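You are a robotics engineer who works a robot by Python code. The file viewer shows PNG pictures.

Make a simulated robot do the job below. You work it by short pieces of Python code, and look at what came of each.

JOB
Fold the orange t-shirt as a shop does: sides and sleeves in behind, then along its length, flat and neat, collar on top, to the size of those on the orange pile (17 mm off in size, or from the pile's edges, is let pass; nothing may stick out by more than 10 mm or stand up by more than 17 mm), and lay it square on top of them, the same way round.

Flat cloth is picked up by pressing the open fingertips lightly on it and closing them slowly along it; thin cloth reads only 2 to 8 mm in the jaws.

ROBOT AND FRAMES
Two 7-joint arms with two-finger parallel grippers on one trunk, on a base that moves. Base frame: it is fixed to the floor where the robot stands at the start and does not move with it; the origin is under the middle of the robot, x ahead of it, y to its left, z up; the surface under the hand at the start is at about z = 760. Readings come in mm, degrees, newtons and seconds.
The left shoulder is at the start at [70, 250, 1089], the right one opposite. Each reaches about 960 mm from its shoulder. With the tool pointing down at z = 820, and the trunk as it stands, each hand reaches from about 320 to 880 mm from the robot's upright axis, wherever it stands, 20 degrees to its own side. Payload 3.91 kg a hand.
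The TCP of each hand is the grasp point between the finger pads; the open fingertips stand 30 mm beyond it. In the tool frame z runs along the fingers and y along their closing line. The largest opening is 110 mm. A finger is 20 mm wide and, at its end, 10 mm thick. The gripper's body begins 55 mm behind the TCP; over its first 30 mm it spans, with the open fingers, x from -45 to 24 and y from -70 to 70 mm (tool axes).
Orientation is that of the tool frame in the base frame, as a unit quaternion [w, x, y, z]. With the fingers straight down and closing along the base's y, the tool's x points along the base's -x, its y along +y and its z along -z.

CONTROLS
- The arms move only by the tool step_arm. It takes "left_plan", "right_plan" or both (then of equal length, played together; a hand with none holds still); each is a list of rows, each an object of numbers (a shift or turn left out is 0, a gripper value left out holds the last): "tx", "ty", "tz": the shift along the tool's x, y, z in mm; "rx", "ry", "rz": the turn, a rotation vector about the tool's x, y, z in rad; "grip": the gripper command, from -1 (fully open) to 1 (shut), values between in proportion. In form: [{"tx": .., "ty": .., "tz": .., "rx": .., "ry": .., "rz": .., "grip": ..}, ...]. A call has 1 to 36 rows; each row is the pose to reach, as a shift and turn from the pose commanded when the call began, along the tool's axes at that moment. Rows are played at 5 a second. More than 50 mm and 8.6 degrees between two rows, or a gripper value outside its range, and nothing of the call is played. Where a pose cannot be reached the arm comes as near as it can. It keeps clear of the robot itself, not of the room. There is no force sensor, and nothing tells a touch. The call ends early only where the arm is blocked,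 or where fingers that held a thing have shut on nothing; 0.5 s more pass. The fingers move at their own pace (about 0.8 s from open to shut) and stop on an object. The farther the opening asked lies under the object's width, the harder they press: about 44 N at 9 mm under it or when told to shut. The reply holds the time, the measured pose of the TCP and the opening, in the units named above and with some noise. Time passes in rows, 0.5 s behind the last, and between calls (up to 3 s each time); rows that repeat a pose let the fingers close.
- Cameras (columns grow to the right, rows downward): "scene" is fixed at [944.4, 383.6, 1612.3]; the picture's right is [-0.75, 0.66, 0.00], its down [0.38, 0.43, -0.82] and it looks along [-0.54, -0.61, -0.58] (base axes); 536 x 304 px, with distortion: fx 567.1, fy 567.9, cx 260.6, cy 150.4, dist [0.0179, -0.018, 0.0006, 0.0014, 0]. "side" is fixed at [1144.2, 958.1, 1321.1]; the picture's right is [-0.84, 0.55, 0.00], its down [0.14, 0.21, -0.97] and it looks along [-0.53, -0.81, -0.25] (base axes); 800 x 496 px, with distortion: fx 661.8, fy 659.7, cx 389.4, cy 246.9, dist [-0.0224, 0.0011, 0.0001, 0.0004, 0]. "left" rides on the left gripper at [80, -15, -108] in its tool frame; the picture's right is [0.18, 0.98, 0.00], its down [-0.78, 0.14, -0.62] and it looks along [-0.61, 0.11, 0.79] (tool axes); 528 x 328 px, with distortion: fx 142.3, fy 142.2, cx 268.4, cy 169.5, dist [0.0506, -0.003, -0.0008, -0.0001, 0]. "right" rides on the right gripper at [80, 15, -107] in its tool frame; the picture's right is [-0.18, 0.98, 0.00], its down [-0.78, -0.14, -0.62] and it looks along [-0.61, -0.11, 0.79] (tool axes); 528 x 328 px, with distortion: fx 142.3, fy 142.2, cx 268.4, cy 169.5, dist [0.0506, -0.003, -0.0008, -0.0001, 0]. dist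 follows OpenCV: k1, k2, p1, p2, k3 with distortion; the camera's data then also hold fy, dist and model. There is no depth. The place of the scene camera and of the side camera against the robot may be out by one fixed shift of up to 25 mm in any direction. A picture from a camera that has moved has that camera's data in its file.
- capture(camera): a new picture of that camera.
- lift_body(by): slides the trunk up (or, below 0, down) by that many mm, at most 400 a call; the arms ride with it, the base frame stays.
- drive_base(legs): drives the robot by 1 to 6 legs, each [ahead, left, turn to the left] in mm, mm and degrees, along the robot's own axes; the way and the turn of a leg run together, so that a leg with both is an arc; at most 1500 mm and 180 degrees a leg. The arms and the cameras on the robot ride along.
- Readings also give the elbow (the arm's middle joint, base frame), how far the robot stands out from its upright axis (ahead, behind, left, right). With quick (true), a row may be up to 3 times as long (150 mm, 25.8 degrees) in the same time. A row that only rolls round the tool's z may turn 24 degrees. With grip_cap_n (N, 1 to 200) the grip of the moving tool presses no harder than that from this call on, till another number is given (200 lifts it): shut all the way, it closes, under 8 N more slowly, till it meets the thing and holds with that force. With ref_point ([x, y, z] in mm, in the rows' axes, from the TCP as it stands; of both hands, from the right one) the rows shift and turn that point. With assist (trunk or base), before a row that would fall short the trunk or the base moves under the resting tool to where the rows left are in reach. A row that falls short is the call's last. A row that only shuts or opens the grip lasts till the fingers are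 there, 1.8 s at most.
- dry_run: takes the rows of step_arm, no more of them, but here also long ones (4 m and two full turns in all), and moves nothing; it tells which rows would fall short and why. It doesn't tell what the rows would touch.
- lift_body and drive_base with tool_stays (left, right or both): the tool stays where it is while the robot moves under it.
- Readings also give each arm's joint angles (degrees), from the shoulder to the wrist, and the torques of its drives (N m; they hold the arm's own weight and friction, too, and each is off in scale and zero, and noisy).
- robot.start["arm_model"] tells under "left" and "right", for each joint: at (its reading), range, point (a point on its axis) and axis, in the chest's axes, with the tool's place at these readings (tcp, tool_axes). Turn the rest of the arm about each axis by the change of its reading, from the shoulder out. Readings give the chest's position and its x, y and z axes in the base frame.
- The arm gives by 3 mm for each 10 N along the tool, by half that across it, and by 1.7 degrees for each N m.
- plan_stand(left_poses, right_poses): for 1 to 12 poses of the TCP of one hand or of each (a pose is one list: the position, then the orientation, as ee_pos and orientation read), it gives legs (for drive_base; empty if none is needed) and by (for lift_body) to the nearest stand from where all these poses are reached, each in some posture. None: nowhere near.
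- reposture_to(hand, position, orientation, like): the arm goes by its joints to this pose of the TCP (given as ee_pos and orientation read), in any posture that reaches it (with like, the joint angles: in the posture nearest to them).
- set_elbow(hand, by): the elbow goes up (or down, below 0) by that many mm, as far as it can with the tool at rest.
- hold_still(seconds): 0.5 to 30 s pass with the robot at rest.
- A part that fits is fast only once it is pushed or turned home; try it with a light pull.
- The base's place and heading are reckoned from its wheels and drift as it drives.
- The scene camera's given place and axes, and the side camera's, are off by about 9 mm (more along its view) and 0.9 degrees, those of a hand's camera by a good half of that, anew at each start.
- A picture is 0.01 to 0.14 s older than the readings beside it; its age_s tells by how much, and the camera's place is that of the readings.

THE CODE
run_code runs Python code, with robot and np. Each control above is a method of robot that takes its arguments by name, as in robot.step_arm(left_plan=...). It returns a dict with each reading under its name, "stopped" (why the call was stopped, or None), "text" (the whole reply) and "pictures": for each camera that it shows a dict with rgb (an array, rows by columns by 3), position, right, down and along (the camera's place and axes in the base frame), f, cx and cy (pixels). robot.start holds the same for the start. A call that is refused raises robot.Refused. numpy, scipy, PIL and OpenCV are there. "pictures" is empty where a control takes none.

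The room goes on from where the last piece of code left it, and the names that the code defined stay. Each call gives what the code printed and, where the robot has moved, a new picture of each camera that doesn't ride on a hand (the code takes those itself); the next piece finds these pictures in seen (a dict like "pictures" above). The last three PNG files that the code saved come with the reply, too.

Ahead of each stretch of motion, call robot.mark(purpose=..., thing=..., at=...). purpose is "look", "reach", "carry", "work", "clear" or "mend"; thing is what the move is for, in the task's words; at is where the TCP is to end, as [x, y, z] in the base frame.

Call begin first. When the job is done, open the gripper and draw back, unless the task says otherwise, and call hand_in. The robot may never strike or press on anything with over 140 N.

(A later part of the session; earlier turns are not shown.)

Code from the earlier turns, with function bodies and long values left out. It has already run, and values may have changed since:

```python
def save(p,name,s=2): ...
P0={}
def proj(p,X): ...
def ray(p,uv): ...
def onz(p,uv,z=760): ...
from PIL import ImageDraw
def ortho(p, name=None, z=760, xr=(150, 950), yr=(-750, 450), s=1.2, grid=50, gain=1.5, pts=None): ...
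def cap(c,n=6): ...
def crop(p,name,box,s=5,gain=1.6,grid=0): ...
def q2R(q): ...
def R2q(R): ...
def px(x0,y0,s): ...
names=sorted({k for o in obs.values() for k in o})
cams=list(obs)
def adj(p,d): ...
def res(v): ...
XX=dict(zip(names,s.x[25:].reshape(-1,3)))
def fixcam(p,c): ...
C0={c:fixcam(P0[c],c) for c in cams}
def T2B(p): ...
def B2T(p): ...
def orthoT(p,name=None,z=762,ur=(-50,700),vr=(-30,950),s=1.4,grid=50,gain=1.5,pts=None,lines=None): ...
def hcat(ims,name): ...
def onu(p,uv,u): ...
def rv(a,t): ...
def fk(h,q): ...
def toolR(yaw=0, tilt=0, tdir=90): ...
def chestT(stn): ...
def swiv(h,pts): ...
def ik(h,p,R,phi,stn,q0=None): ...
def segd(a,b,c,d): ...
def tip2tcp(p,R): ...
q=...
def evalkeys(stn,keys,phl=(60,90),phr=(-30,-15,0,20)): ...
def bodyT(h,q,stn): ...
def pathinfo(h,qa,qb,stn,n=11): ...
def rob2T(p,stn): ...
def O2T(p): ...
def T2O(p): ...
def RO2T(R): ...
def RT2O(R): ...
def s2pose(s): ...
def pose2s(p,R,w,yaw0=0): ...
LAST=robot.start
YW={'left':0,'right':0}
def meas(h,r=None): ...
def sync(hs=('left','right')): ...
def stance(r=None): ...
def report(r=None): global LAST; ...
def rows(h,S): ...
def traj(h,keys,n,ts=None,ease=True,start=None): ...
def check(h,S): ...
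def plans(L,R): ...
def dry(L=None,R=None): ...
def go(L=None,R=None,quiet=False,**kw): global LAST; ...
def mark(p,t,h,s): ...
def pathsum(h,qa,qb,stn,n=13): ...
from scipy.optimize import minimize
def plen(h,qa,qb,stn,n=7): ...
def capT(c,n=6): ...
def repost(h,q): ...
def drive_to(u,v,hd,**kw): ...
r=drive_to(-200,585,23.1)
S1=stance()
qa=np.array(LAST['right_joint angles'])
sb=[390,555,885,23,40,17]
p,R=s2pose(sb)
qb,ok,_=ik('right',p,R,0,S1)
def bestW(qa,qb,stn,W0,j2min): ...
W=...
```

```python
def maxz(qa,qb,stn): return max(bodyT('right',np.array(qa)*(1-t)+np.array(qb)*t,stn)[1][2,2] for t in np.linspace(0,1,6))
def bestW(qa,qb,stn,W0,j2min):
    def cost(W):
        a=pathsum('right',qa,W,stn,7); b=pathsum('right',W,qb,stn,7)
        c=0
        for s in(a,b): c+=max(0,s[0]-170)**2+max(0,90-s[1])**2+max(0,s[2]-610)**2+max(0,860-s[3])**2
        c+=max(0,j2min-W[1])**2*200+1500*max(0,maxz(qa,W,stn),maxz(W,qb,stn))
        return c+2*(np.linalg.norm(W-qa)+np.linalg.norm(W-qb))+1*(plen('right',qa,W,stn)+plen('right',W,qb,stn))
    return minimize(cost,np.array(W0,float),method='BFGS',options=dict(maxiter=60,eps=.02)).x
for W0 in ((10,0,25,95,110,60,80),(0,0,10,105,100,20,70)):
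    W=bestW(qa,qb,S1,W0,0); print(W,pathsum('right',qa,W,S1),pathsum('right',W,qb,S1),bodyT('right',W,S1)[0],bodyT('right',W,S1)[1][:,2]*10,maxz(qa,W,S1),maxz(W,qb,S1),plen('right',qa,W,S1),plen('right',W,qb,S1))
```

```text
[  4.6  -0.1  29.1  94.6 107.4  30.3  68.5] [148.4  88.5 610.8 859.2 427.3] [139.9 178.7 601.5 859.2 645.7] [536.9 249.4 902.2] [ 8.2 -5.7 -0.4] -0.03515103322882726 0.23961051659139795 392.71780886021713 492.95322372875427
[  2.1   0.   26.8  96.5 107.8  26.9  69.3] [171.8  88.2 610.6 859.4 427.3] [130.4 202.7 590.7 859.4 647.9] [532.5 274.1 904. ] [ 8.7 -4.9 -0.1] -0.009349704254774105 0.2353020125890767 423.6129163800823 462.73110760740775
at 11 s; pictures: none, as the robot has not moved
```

```python
W=np.array([5,0,28,95,107,33,70.])
print(pathsum('right',qa,W,S1),pathsum('right',W,qb,S1))
mark('reach','orange t-shirt','right',sb+[50])
r=repost('right',W)
q=np.array(r['right_joint angles'])
if r['stopped'] is None and np.abs(q-W).max()<15:
    print(pathsum('right',q,qb,S1))
    r=repost('right',qb)
```

```text
[148.8  90.  610.6 862.2 427.3] [143.7 183.1 602.7 862.2 647.1]
t 15.9 stopped None stance [-198.   589.8   22.8 1267.7]
left tip [ 419.5  887.5  880.6 -130.8   -0.2   -0.1   51. ] cmd [ 419.3  887.9  880.7 -130.8   -0.2   -0.1   50. ] 
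   q [ 76.8  12.3 -93.4  65.4  80.7 -79.  -99.7] elb [  95.6 1057.6 1176.9] phi 89 tq [20.6 -0.9  5.6  2.9 -0.4 -0.1  0. ]
right tip [561.4 235.6 906.  141.7  70.6 -52.3  51. ] cmd [484.4 347.8 921.2  23.2  -0.3   0.   50. ] 
   q [ -2.1  35.8  -7.2  96.1 126.8  69.1  92.7] elb [ 64.6 175.9 941.9] phi 49 tq [11.6 13.5  4.1  9.8 -0.5  0.2  0. ]
at 16 s; pictures: scene, side
```

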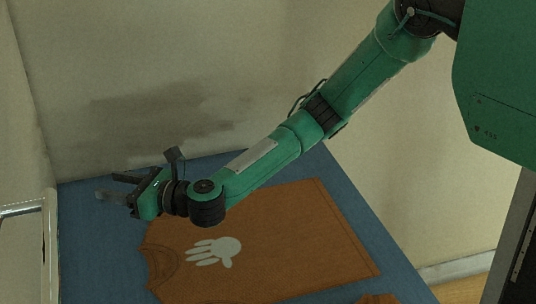

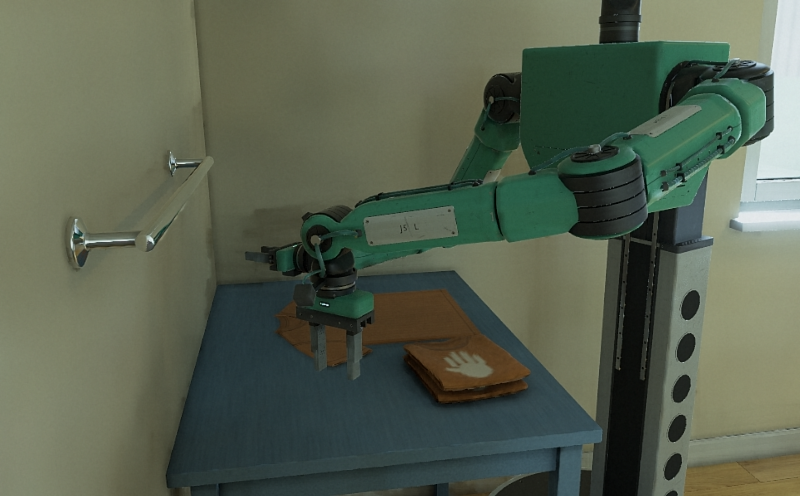

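```python
q=np.array(LAST['right_joint angles']); S1=stance()
for sb in ([390,555,885,23,40,17],[430,560,890,23,45,25],[430,620,890,23,40,35]):
  for phi in (0,25,50,75):
    p,R=s2pose(sb); qb,ok,Pp=ik('right',p,R,phi,S1); print(sb,phi,ok,qb.round(),pathsum('right',q,qb,S1).round(),Pp[3].round())
```

```text
[390, 555, 885, 23, 40, 17] 0 True [ -6.  -0.   2. 127.   2. -78.  -2.] [145. 102. 598. 867. 676.] [-54. 381. 869.]
[390, 555, 885, 23, 40, 17] 25 True [ -4.  21. -11. 127.   6. -76.  22.] [142. 102. 600. 867. 680.] [ 13. 255. 894.]
[390, 555, 885, 23, 40, 17] 50 True [  4.  41. -28. 127.   9. -73.  45.] [154.  91. 603. 855. 685.] [102. 166. 965.]
[390, 555, 885, 23, 40, 17] 75 True [ 27.  57. -59. 127.  11. -69.  69.] [182.  55. 609. 847. 711.] [ 196.  130. 1069.]
[430, 560, 890, 23, 45, 25] 0 True [ -4.  -1.   7. 122.  11. -68.  -7.] [131. 102. 599. 867. 654.] [-43. 386. 868.]
[430, 560, 890, 23, 45, 25] 25 True [ -4.  20.  -7. 122.  12. -64.  18.] [127. 102. 601. 867. 659.] [ 12. 258. 893.]
[430, 560, 890, 23, 45, 25] 50 True [  2.  41. -23. 122.  10. -59.  43.] [135.  89. 603. 865. 664.] [ 91. 164. 962.]
[430, 560, 890, 23, 45, 25] 75 True [ 22.  58. -52. 122.   7. -56.  70.] [160.  46. 608. 854. 688.] [ 181.  121. 1063.]
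[430, 620, 890, 23, 40, 35] 0 True [ -1.  -0.   4. 118.  19. -68.  -3.] [121. 102. 601. 866. 688.] [-21. 393. 868.]
[430, 620, 890, 23, 40, 35] 25 True [  1.  20. -11. 118.  20. -60.  20.] [121. 102. 602. 866. 692.] [ 40. 271. 893.]
[430, 620, 890, 23, 40, 35] 50 True [  9.  40. -29. 118.  18. -53.  46.] [133. 102. 605. 863. 698.] [121. 184. 962.]
[430, 620, 890, 23, 40, 35] 75 True [ 30.  55. -59. 118.  11. -47.  74.] [160.  72. 610. 857. 719.] [ 208.  147. 1062.]
at 16 s; pictures: none, as the robot has not moved
```

```python
sb=[420,560,890,23,42,22]; p,R=s2pose(sb); qb,ok,Pp=ik('right',p,R,15,S1); print(qb,ok)
YW['right']=23
mark('reach','orange t-shirt','right',sb+[50])
r=repost('right',qb)
```

```text
[ -3.6  12.4  -2.4 123.6  10.  -71.6   9.5] True
t 20.2 stopped None stance [-198.   589.8   22.8 1267.6]
left tip [ 419.4  887.6  880.6 -130.8   -0.2   -0.1   51. ] cmd [ 419.3  887.9  880.7 -130.8   -0.2   -0.1   50. ] 
   q [ 76.8  12.3 -93.4  65.4  80.7 -79.  -99.7] elb [  95.6 1057.6 1176.9] phi 89 tq [20.4 -0.9  5.9  2.6 -0.3 -0.2  0. ]
right tip [420.4 559.7 889.6  23.1  41.7  22.2  51. ] cmd [561.4 235.6 906.  141.7  70.6 -52.3  50. ] 
   q [  1.5  36.9 -20.1 124.4  11.9 -67.   38. ] elb [ 82.6 181.6 944.9] phi 44 tq [10.2  8.3  3.3 10.2  0.1  0.9  0.1]
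at 20 s; pictures: scene, side
```

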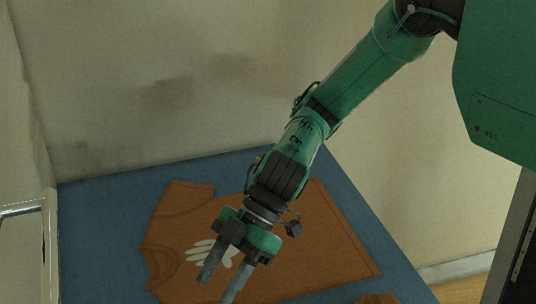

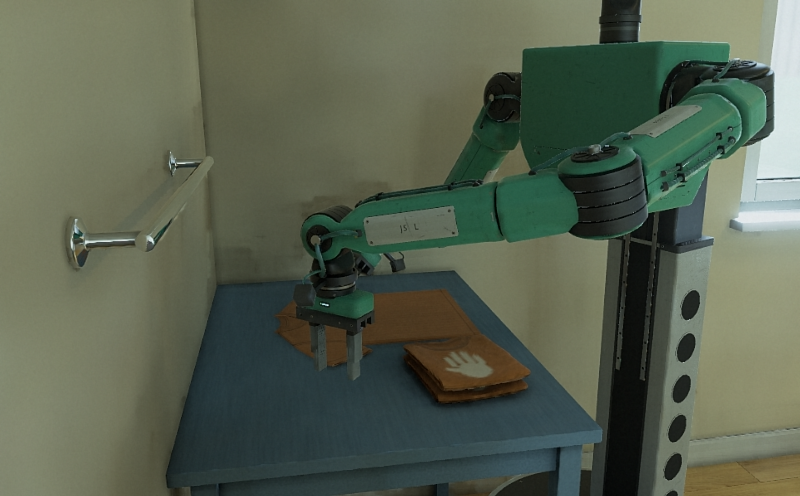

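```python
KEY=[('A',(484,246,760),(82,246,760),-180,0,0,0),
('C',(550,520,1115),(550,118,1115),-90,90,35,0),
('C2',(350,520,940),(350,118,940),-90,90,35,0),
('D',(150,520,770),(150,118,770),-90,90,30,0),
('E',(485,445,760),(395,118,760),-90,90,0,0),
('F',(175,445,775),(260,118,770),-90,90,40,0)]
def brief(stn,keys,phl=85,phr=(20,45,60)):
  print(stn)
  for nm,pl,pr,yl,yr,tl,td in keys:
    o=nm
    for h,p,y,phs in (('left',pl,yl,(phl,)),('right',pr,yr,phr)):
        R=toolR(y,tl,td)
        for phi in phs:
            q0=np.array([40+phi*.45,10,-phi*.9,60,phi*.8,-80,(y+phi*.5) if h=='left' else (-y+phi*.5)]); q0[6]=np.clip(q0[6],-170,170)
            q,ok,Pp=ik(h,tip2tcp(p,R),R,phi,stn,q0)
            o+=f" | {h[0]}{phi} {'ok' if ok else 'NO'} d{np.linalg.norm(Pp[5]-Pp[1]):.0f} j2 {q[1]:.0f} j6 {q[5]:.0f}"+(f" ev {Pp[3][1]:.0f}" if h=='right' else '')
    print(o)
for stn in [(-160,600,-30,1268),(-230,600,-20,1268),(-220,640,-28,1268)]: brief(stn,KEY)
```

```text
(-160, 600, -30, 1268)
A | l85 ok d761 j2 -6 j6 -69 | r20 ok d433 j2 17 j6 -108 ev 252 | r45 ok d433 j2 34 j6 -99 ev 126 | r60 ok d433 j2 42 j6 -91 ev 64
C | l85 ok d477 j2 48 j6 -96 | r20 ok d688 j2 0 j6 -86 ev 170 | r45 ok d688 j2 10 j6 -79 ev 110 | r60 ok d688 j2 14 j6 -72 ev 85
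C2 | l85 ok d360 j2 40 j6 -104 | r20 ok d525 j2 13 j6 -88 ev 173 | r45 ok d525 j2 30 j6 -77 ev 73 | r60 ok d525 j2 38 j6 -69 ev 25
D | l85 ok d405 j2 12 j6 -102 | r20 ok d467 j2 15 j6 -78 ev 268 | r45 ok d467 j2 35 j6 -67 ev 153 | r60 ok d467 j2 45 j6 -59 ev 89
E | l85 ok d638 j2 30 j6 -72 | r20 ok d721 j2 1 j6 -90 ev 203 | r45 ok d721 j2 9 j6 -85 ev 151 | r60 ok d721 j2 12 j6 -80 ev 127
F | l85 ok d468 j2 4 j6 -108 | r20 ok d529 j2 15 j6 -63 ev 237 | r45 ok d529 j2 32 j6 -53 ev 129 | r60 ok d529 j2 41 j6 -46 ev 72
(-230, 600, -20, 1268)
A | l85 NO d771 j2 -21 j6 -59 | r20 ok d450 j2 16 j6 -108 ev 238 | r45 ok d450 j2 34 j6 -99 ev 116 | r60 ok d450 j2 43 j6 -91 ev 56
C | l85 ok d581 j2 32 j6 -87 | r20 ok d710 j2 7 j6 -83 ev 174 | r45 ok d710 j2 16 j6 -76 ev 122 | r60 ok d710 j2 20 j6 -70 ev 100
C2 | l85 ok d445 j2 32 j6 -94 | r20 ok d544 j2 17 j6 -87 ev 167 | r45 ok d544 j2 34 j6 -76 ev 69 | r60 ok d544 j2 42 j6 -68 ev 24
D | l85 ok d440 j2 16 j6 -95 | r20 ok d478 j2 15 j6 -77 ev 249 | r45 ok d478 j2 34 j6 -66 ev 134 | r60 ok d478 j2 46 j6 -59 ev 72
E | l85 ok d731 j2 9 j6 -70 | r20 ok d740 j2 6 j6 -86 ev 203 | r45 ok d740 j2 12 j6 -82 ev 163 | r60 ok d740 j2 15 j6 -78 ev 144
F | l85 ok d502 j2 5 j6 -100 | r20 ok d543 j2 16 j6 -63 ev 223 | r45 ok d543 j2 33 j6 -53 ev 117 | r60 ok d543 j2 42 j6 -46 ev 62
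(-220, 640, -28, 1268)
A | l85 NO d771 j2 -16 j6 -60 | r20 ok d480 j2 15 j6 -108 ev 276 | r45 ok d480 j2 32 j6 -99 ev 159 | r60 ok d480 j2 40 j6 -91 ev 100
C | l85 ok d558 j2 39 j6 -90 | r20 ok d749 j2 -1 j6 -74 ev 217 | r45 ok d749 j2 4 j6 -70 ev 186 | r60 ok d749 j2 7 j6 -66 ev 172
C2 | l85 ok d432 j2 35 j6 -98 | r20 ok d586 j2 13 j6 -84 ev 196 | r45 ok d586 j2 28 j6 -73 ev 109 | r60 ok d586 j2 35 j6 -65 ev 68
D | l85 ok d443 j2 16 j6 -98 | r20 ok d516 j2 16 j6 -77 ev 271 | r45 ok d516 j2 34 j6 -66 ev 166 | r60 ok d516 j2 44 j6 -58 ev 108
E | l85 ok d711 j2 17 j6 -71 | r20 NO d771 j2 -5 j6 -70 ev 248 | r45 NO d771 j2 -4 j6 -70 ev 248 | r60 NO d771 j2 -3 j6 -69 ev 248
F | l85 ok d508 j2 7 j6 -102 | r20 ok d580 j2 15 j6 -62 ev 248 | r45 ok d580 j2 31 j6 -52 ev 153 | r60 ok d580 j2 39 j6 -45 ev 103
at 20 s; pictures: none, as the robot has not moved
```

```python
C2={c:capT(c) for c in ('side','right')}
crop(P0['side'],'a.png',(420,400,720,496),5,gain=2.5,grid=20)
def drawT(p,I,box,s,polys,col=(0,255,255)):
    D=ImageDraw.Draw(I)
    for P in polys:
        uv=(proj(p,T2B(P))-box[:2]+.5)*s; D.line([tuple(x) for x in uv],fill=col)
    return I
box=np.array((420,380,800,496)); I=crop(C0['side'],None,tuple(box),4,gain=2.5)
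a_=np.linspace(0,2*np.pi,80)
drawT(C0['side'],I,box,4,[np.c_[-190+290*np.cos(a_),468+290*np.sin(a_),np.full(80,z)] for z in(200,300)])
drawT(C0['side'],I,box,4,[[[u,v,730],[u,v,500]] for u in(20,65) for v in(850,895)],(255,0,0)); I.save('b.png')
crop(C2['right'],'c.png',(0,0,528,328),3)
print(LAST['stands out'])
```

```text
[780.0, 290.0, 390.0, 570.0]
at 20 s; pictures: a.png, b.png, c.png
```

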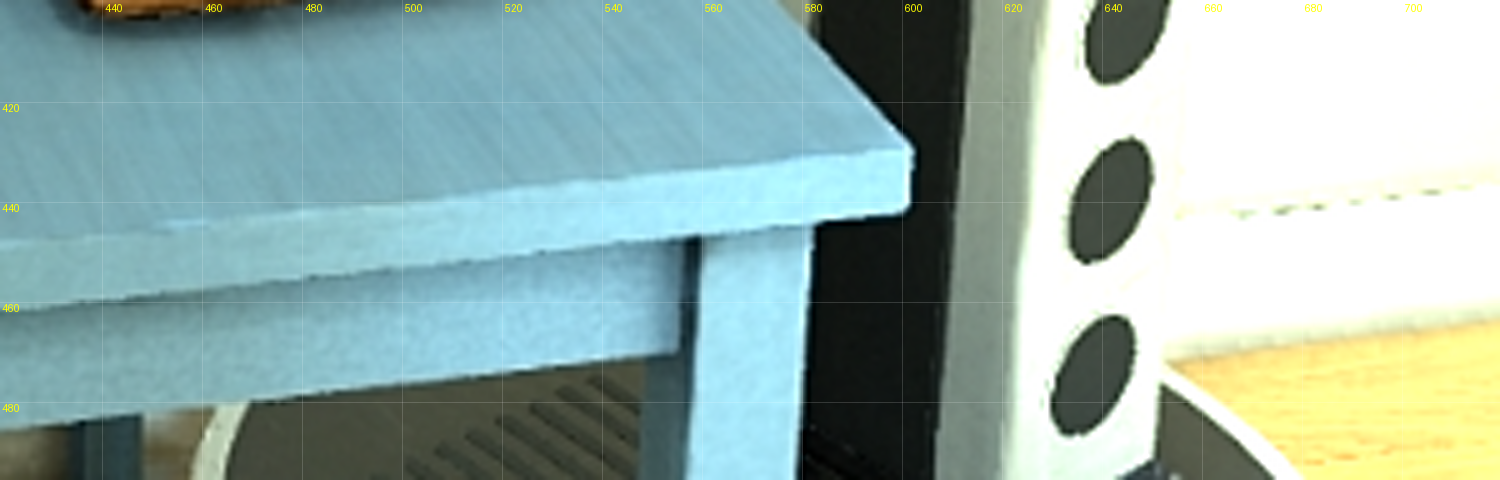

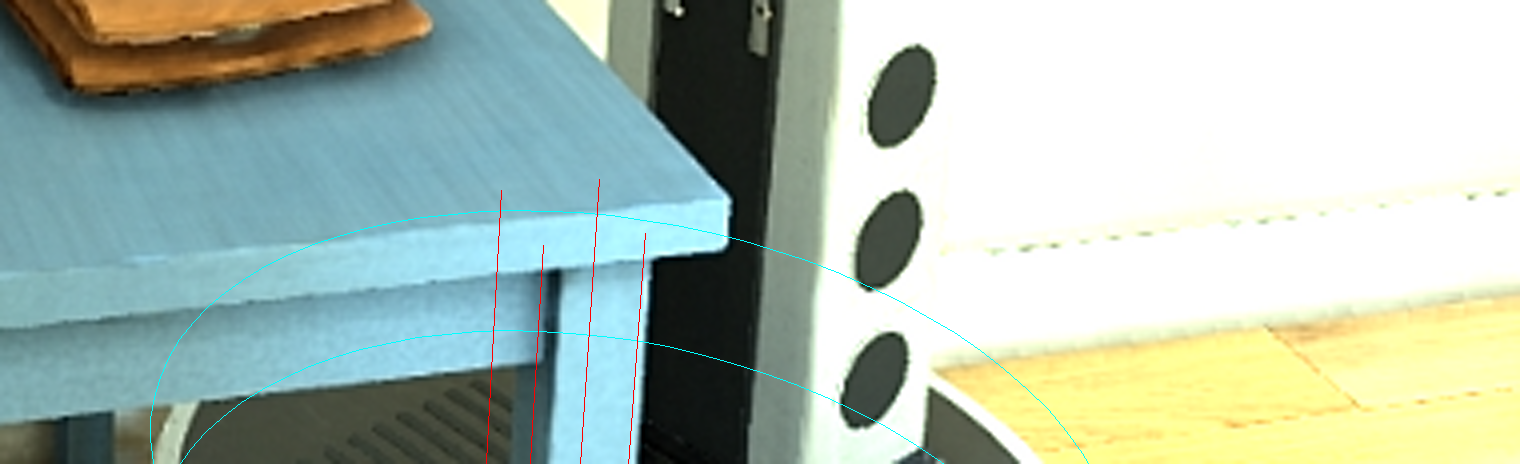

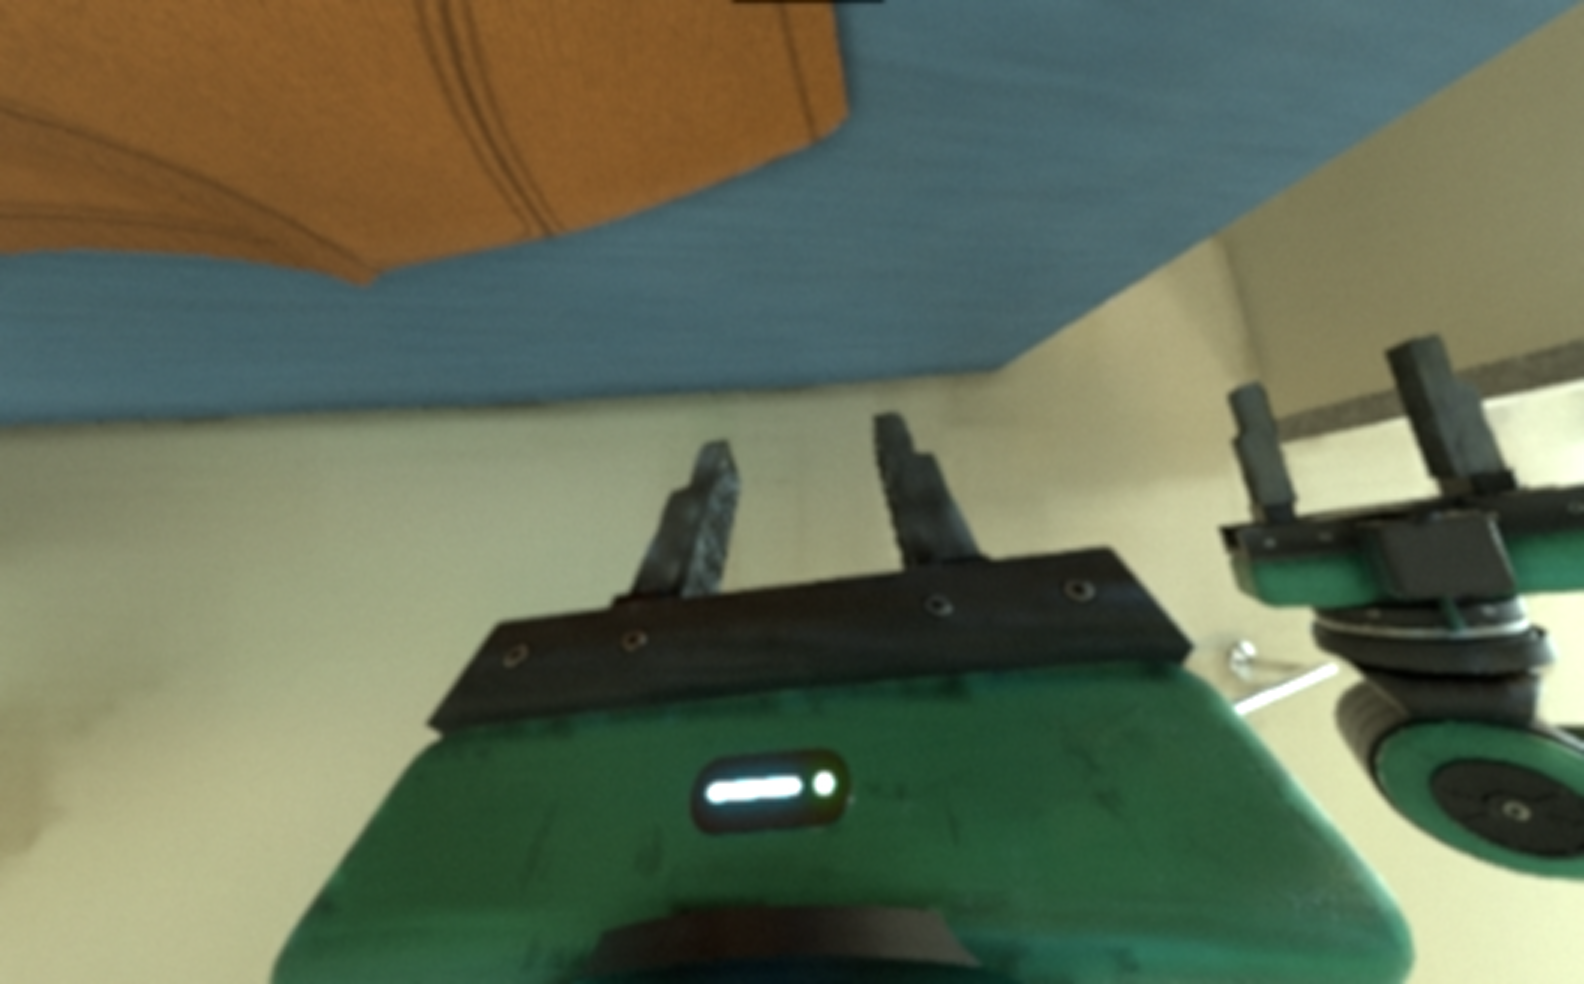

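```python
SA=(-162,597,-31)
def rel(s,frm,to):
    d=rv([0,0,1],np.radians(to[2]-frm[2])); p=np.r_[to[0],to[1],0]+d@(np.array(s[:3],float)-[frm[0],frm[1],0]); t=d[:2,:2]@np.array(s[4:6],float)
    return np.r_[p,s[3]+to[2]-frm[2],t,s[6]]
s=rel([85,246,840,0,10,-5,50],SA,stance()); print(s)
R=traj('right',[s],12); dry(None,R)
mark('reach','orange t-shirt','right',[82,246,760,0,0,0,50])
go(None,R)
e=O2T(LAST['right_elbow']); print('elbow after turn',rel(np.r_[e,0,0,0,0],stance(),SA)[:3])
```

```text
[231.2 581.8 840.   53.8   9.9   5.1  50. ]
[(np.float64(19.2), np.float64(5.0))] every row is in reach
t 23.0 stopped None stance [-198.   589.8   22.8 1267.5]
left tip [ 419.2  887.8  880.7 -130.8   -0.2   -0.1   51. ] cmd [ 419.3  887.9  880.7 -130.8   -0.2   -0.1   50. ] 
   q [ 76.8  12.3 -93.4  65.4  80.7 -79.  -99.7] elb [  95.6 1057.6 1176.9] phi 89 tq [20.4 -1.2  6.2  2.5 -0.3 -0.2  0. ]
right tip [231.1 583.  840.   53.7  10.3   5.1  51. ] cmd [231.2 581.8 840.   53.8   9.9   5.1  50. ] 
   q [   9.6   33.8  -40.7  131.5   24.7 -104.5   23. ] elb [114.8 220.7 934.8] phi 41 tq [11.2  4.5  2.4  9.4  0.3  0.1 -0. ]
elbow after turn [-275.1  126.6  934.8]
at 23 s; pictures: scene, side
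```

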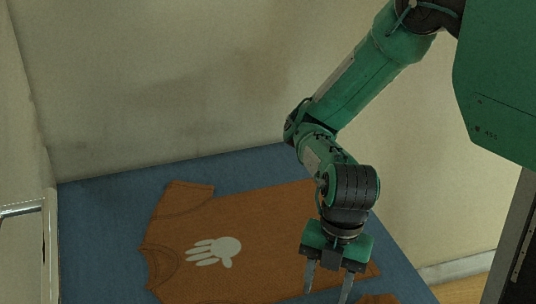

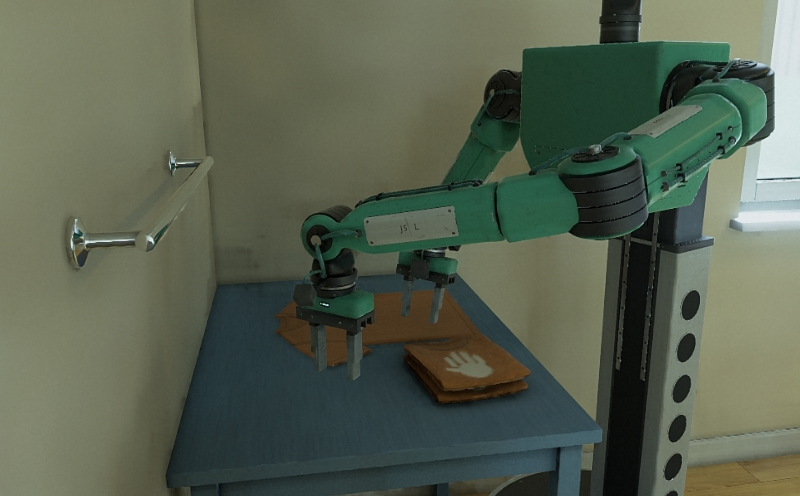

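```python
C3={c:capT(c) for c in cams}; ST3=LAST
crop(C3['right'],'a.png',(0,0,528,328),3)
mark('reach','orange t-shirt','right',[82,246,760,0,0,0,50])
r=drive_to(*SA)
```

```text
leg [36.68586522603448, 10.109398842342403, -53.8]
t 25.7 stopped None stance [-163.7  595.9  -30.3 1267.6]
left tip [ 447.5  279.4  880.6 -184.1   -0.     0.2   51. ] cmd [ 419.3  887.9  880.7 -130.8   -0.2   -0.1   50. ] 
   q [ 76.8  12.2 -93.4  65.3  80.7 -79.1 -99.7] elb [ 389.7  641.  1177. ] phi 89 tq [20.4 -0.5  6.5  3.4 -0.4 -0.2  0. ]
right tip [ 89.8 248.6 839.3   0.4  10.3  -5.   51. ] cmd [231.2 581.8 840.   53.8   9.9   5.1  50. ] 
   q [   9.5   33.8  -40.6  131.6   24.8 -104.4   23.1] elb [-270.9  126.   935.1] phi 41 tq [10.9  4.6  2.4 10.   0.3  0.1  0. ]
at 26 s; pictures: scene, side, a.png
```

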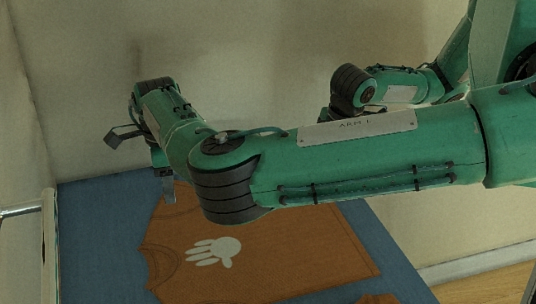

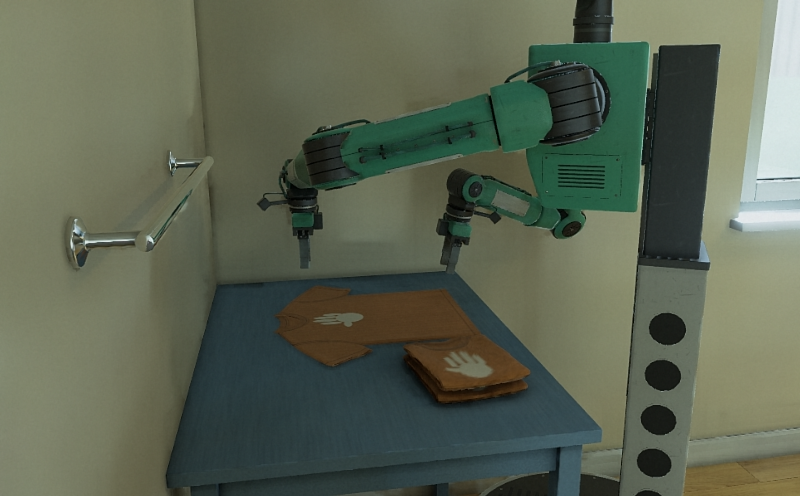

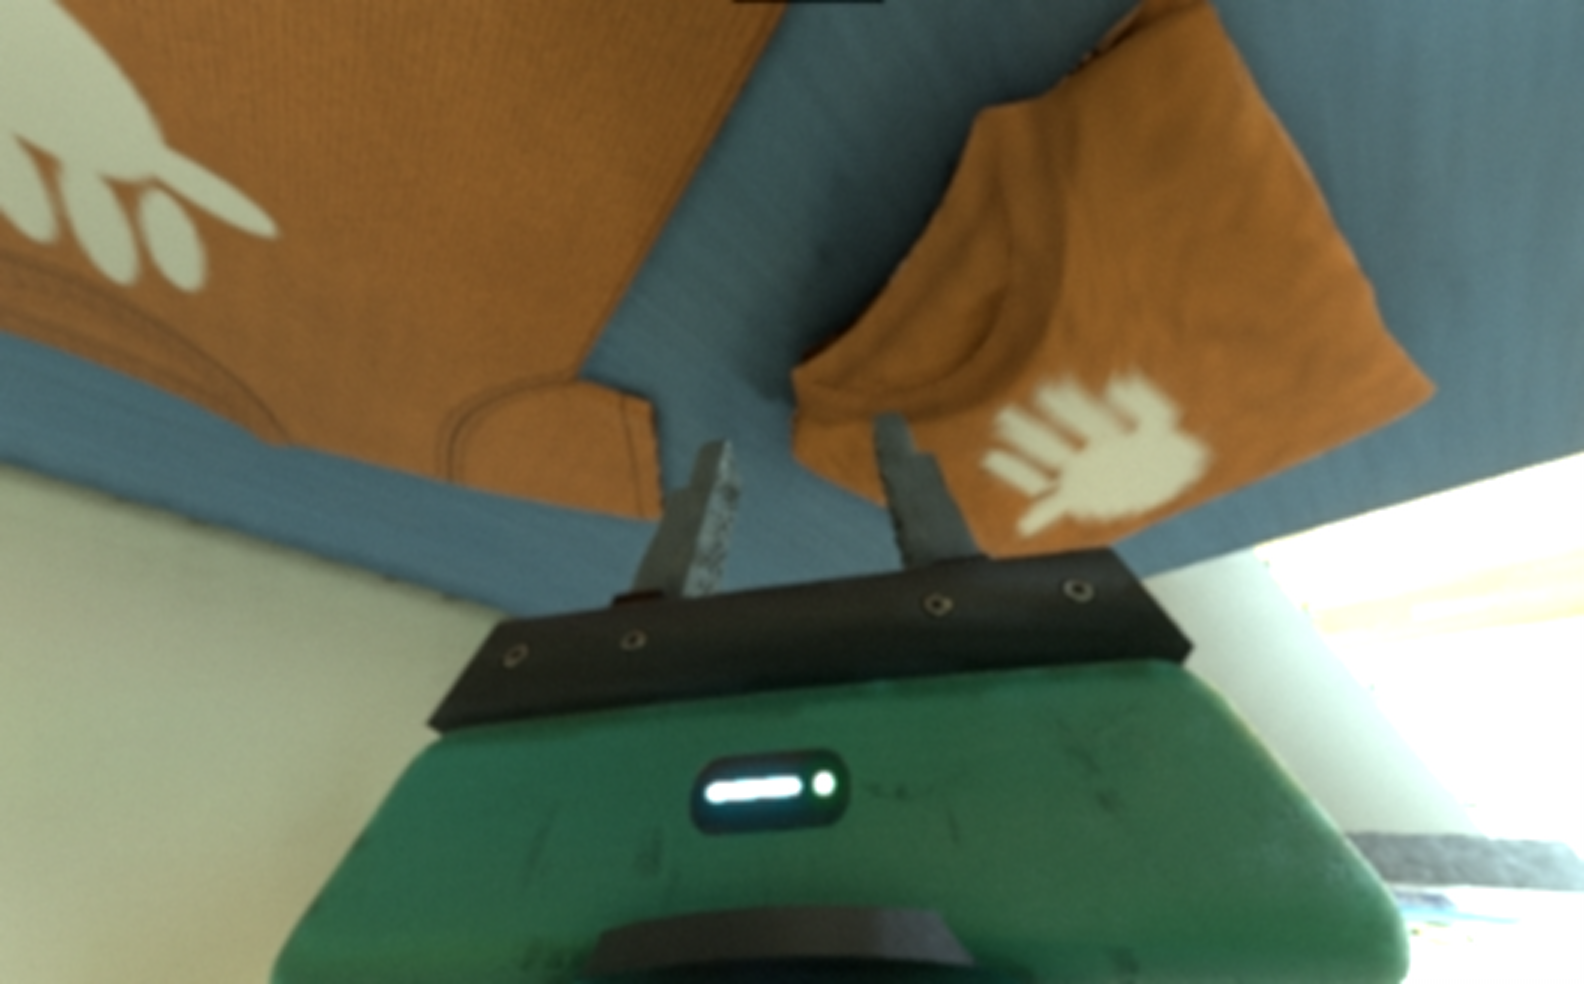

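```python
C4={c:capT(c) for c in cams}; ST4=LAST
shirt=[(70,172),(334,171),(319,133),(411,76),(510,272),(523,284),(508,338),(523,393),(510,404),(410,600),(318,542),(333,506),(70,505),(70,172)]
hcat([orthoT(C4['left'],ur=(330,630),vr=(50,450),s=2,grid=20,lines=[shirt]),orthoT(C4['right'],ur=(-30,270),vr=(50,450),s=2,grid=20,lines=[shirt])],'a.png')
hcat([crop(C4['left'],None,(0,0,528,250),1.5),crop(C4['right'],None,(0,0,528,250),1.5)],'b.png')
orthoT(C3['right'],'c.png',z=795,ur=(20,320),vr=(480,830),s=3,grid=20,pts=[B2T(XX[k]) for k in names if k[0]=='p'])
```

```text
at 26 s; pictures: a.png, b.png, c.png
```

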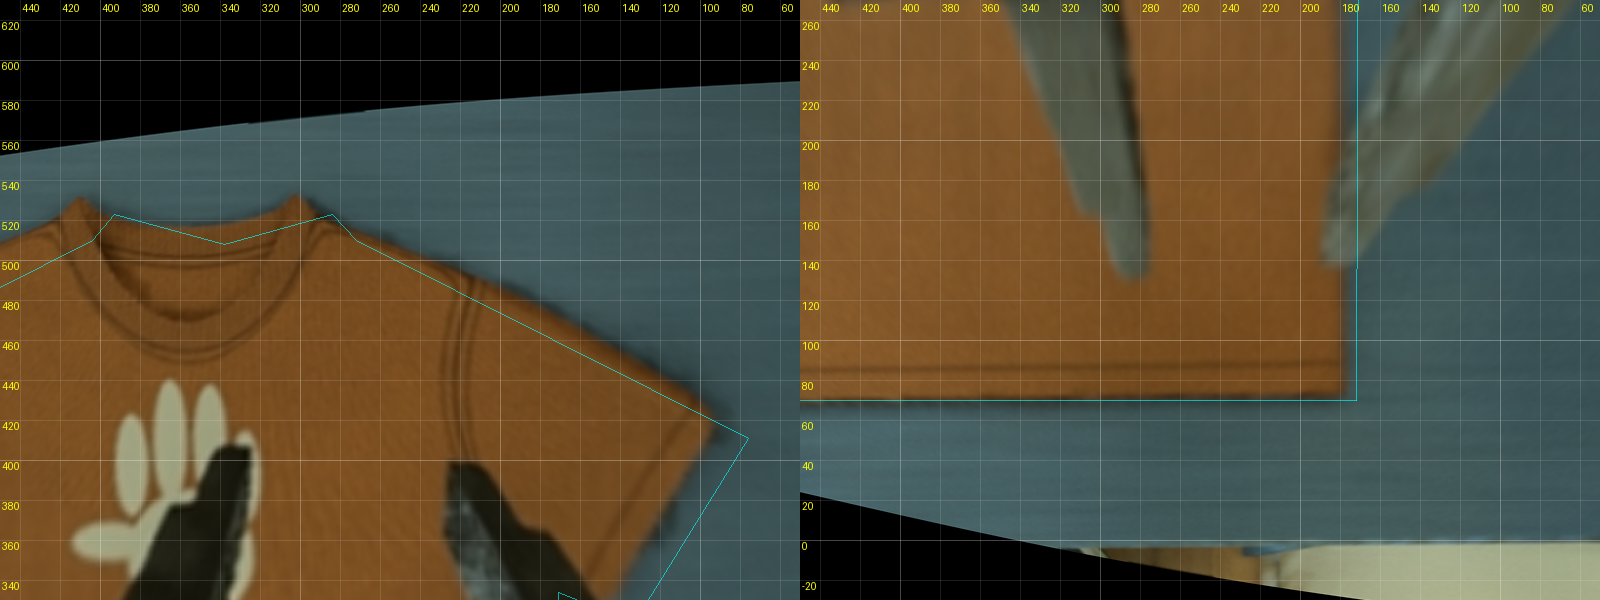

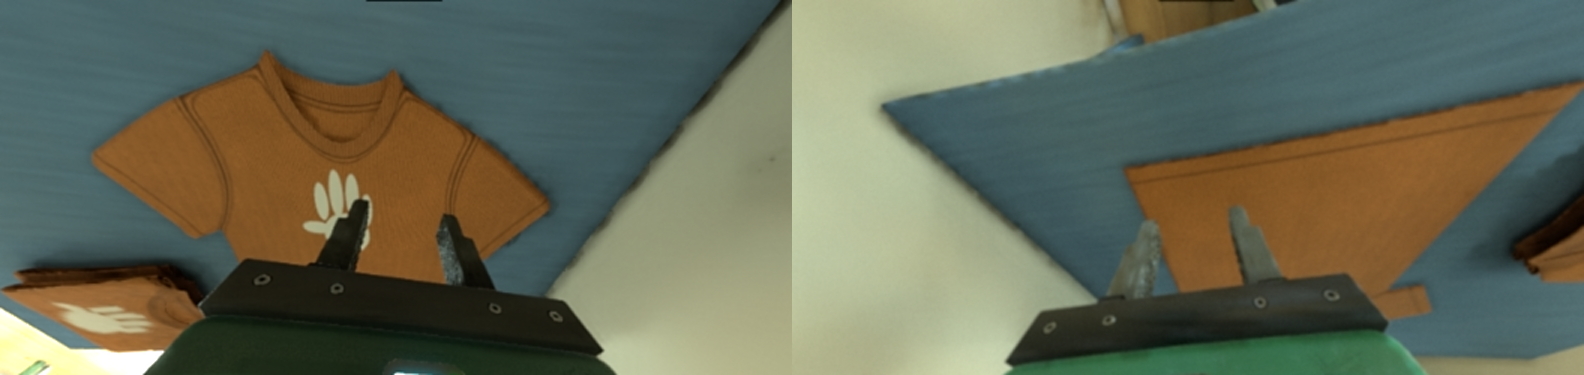

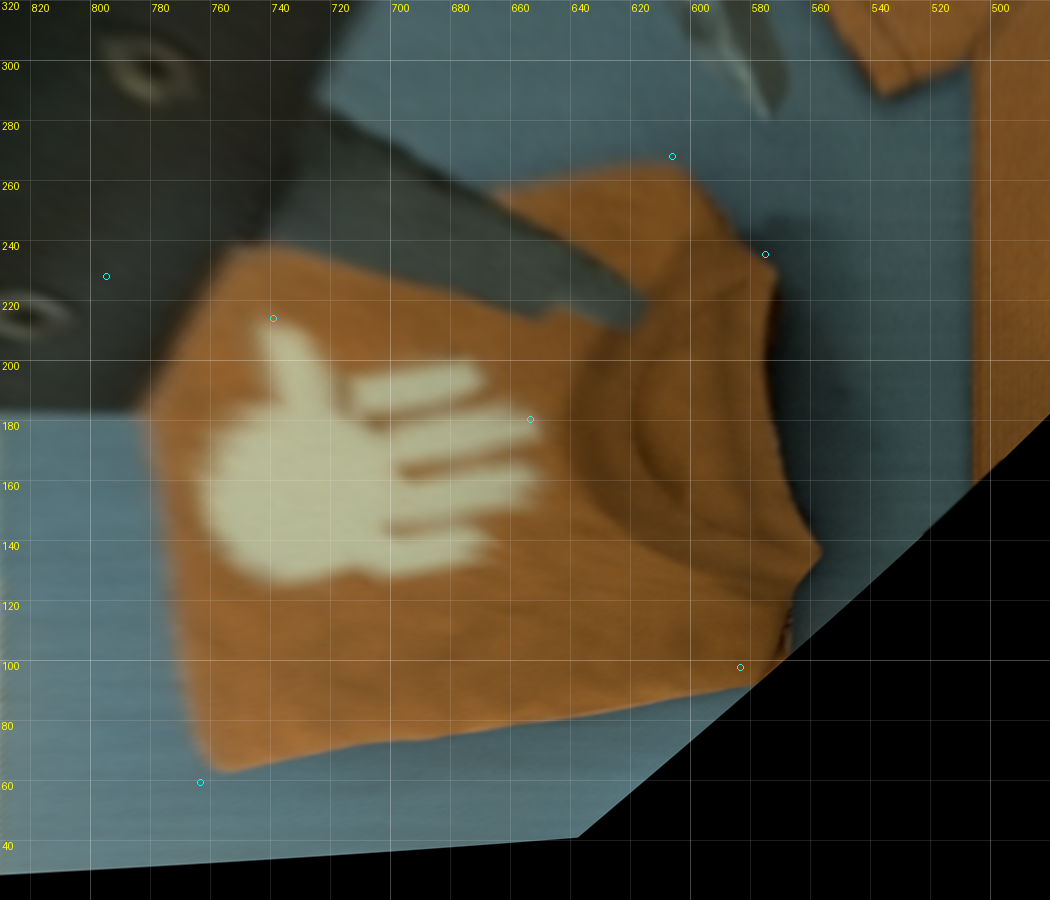

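```python
crop(C4['left'],'a.png',(0,20,390,230),4,grid=20)
crop(C4['right'],'b.png',(40,40,528,230),3.2,grid=20)
crop(C4['side'],'c.png',(270,190,500,300),6,grid=20)
```

```text
at 26 s; pictures: a.png, b.png, c.png
```

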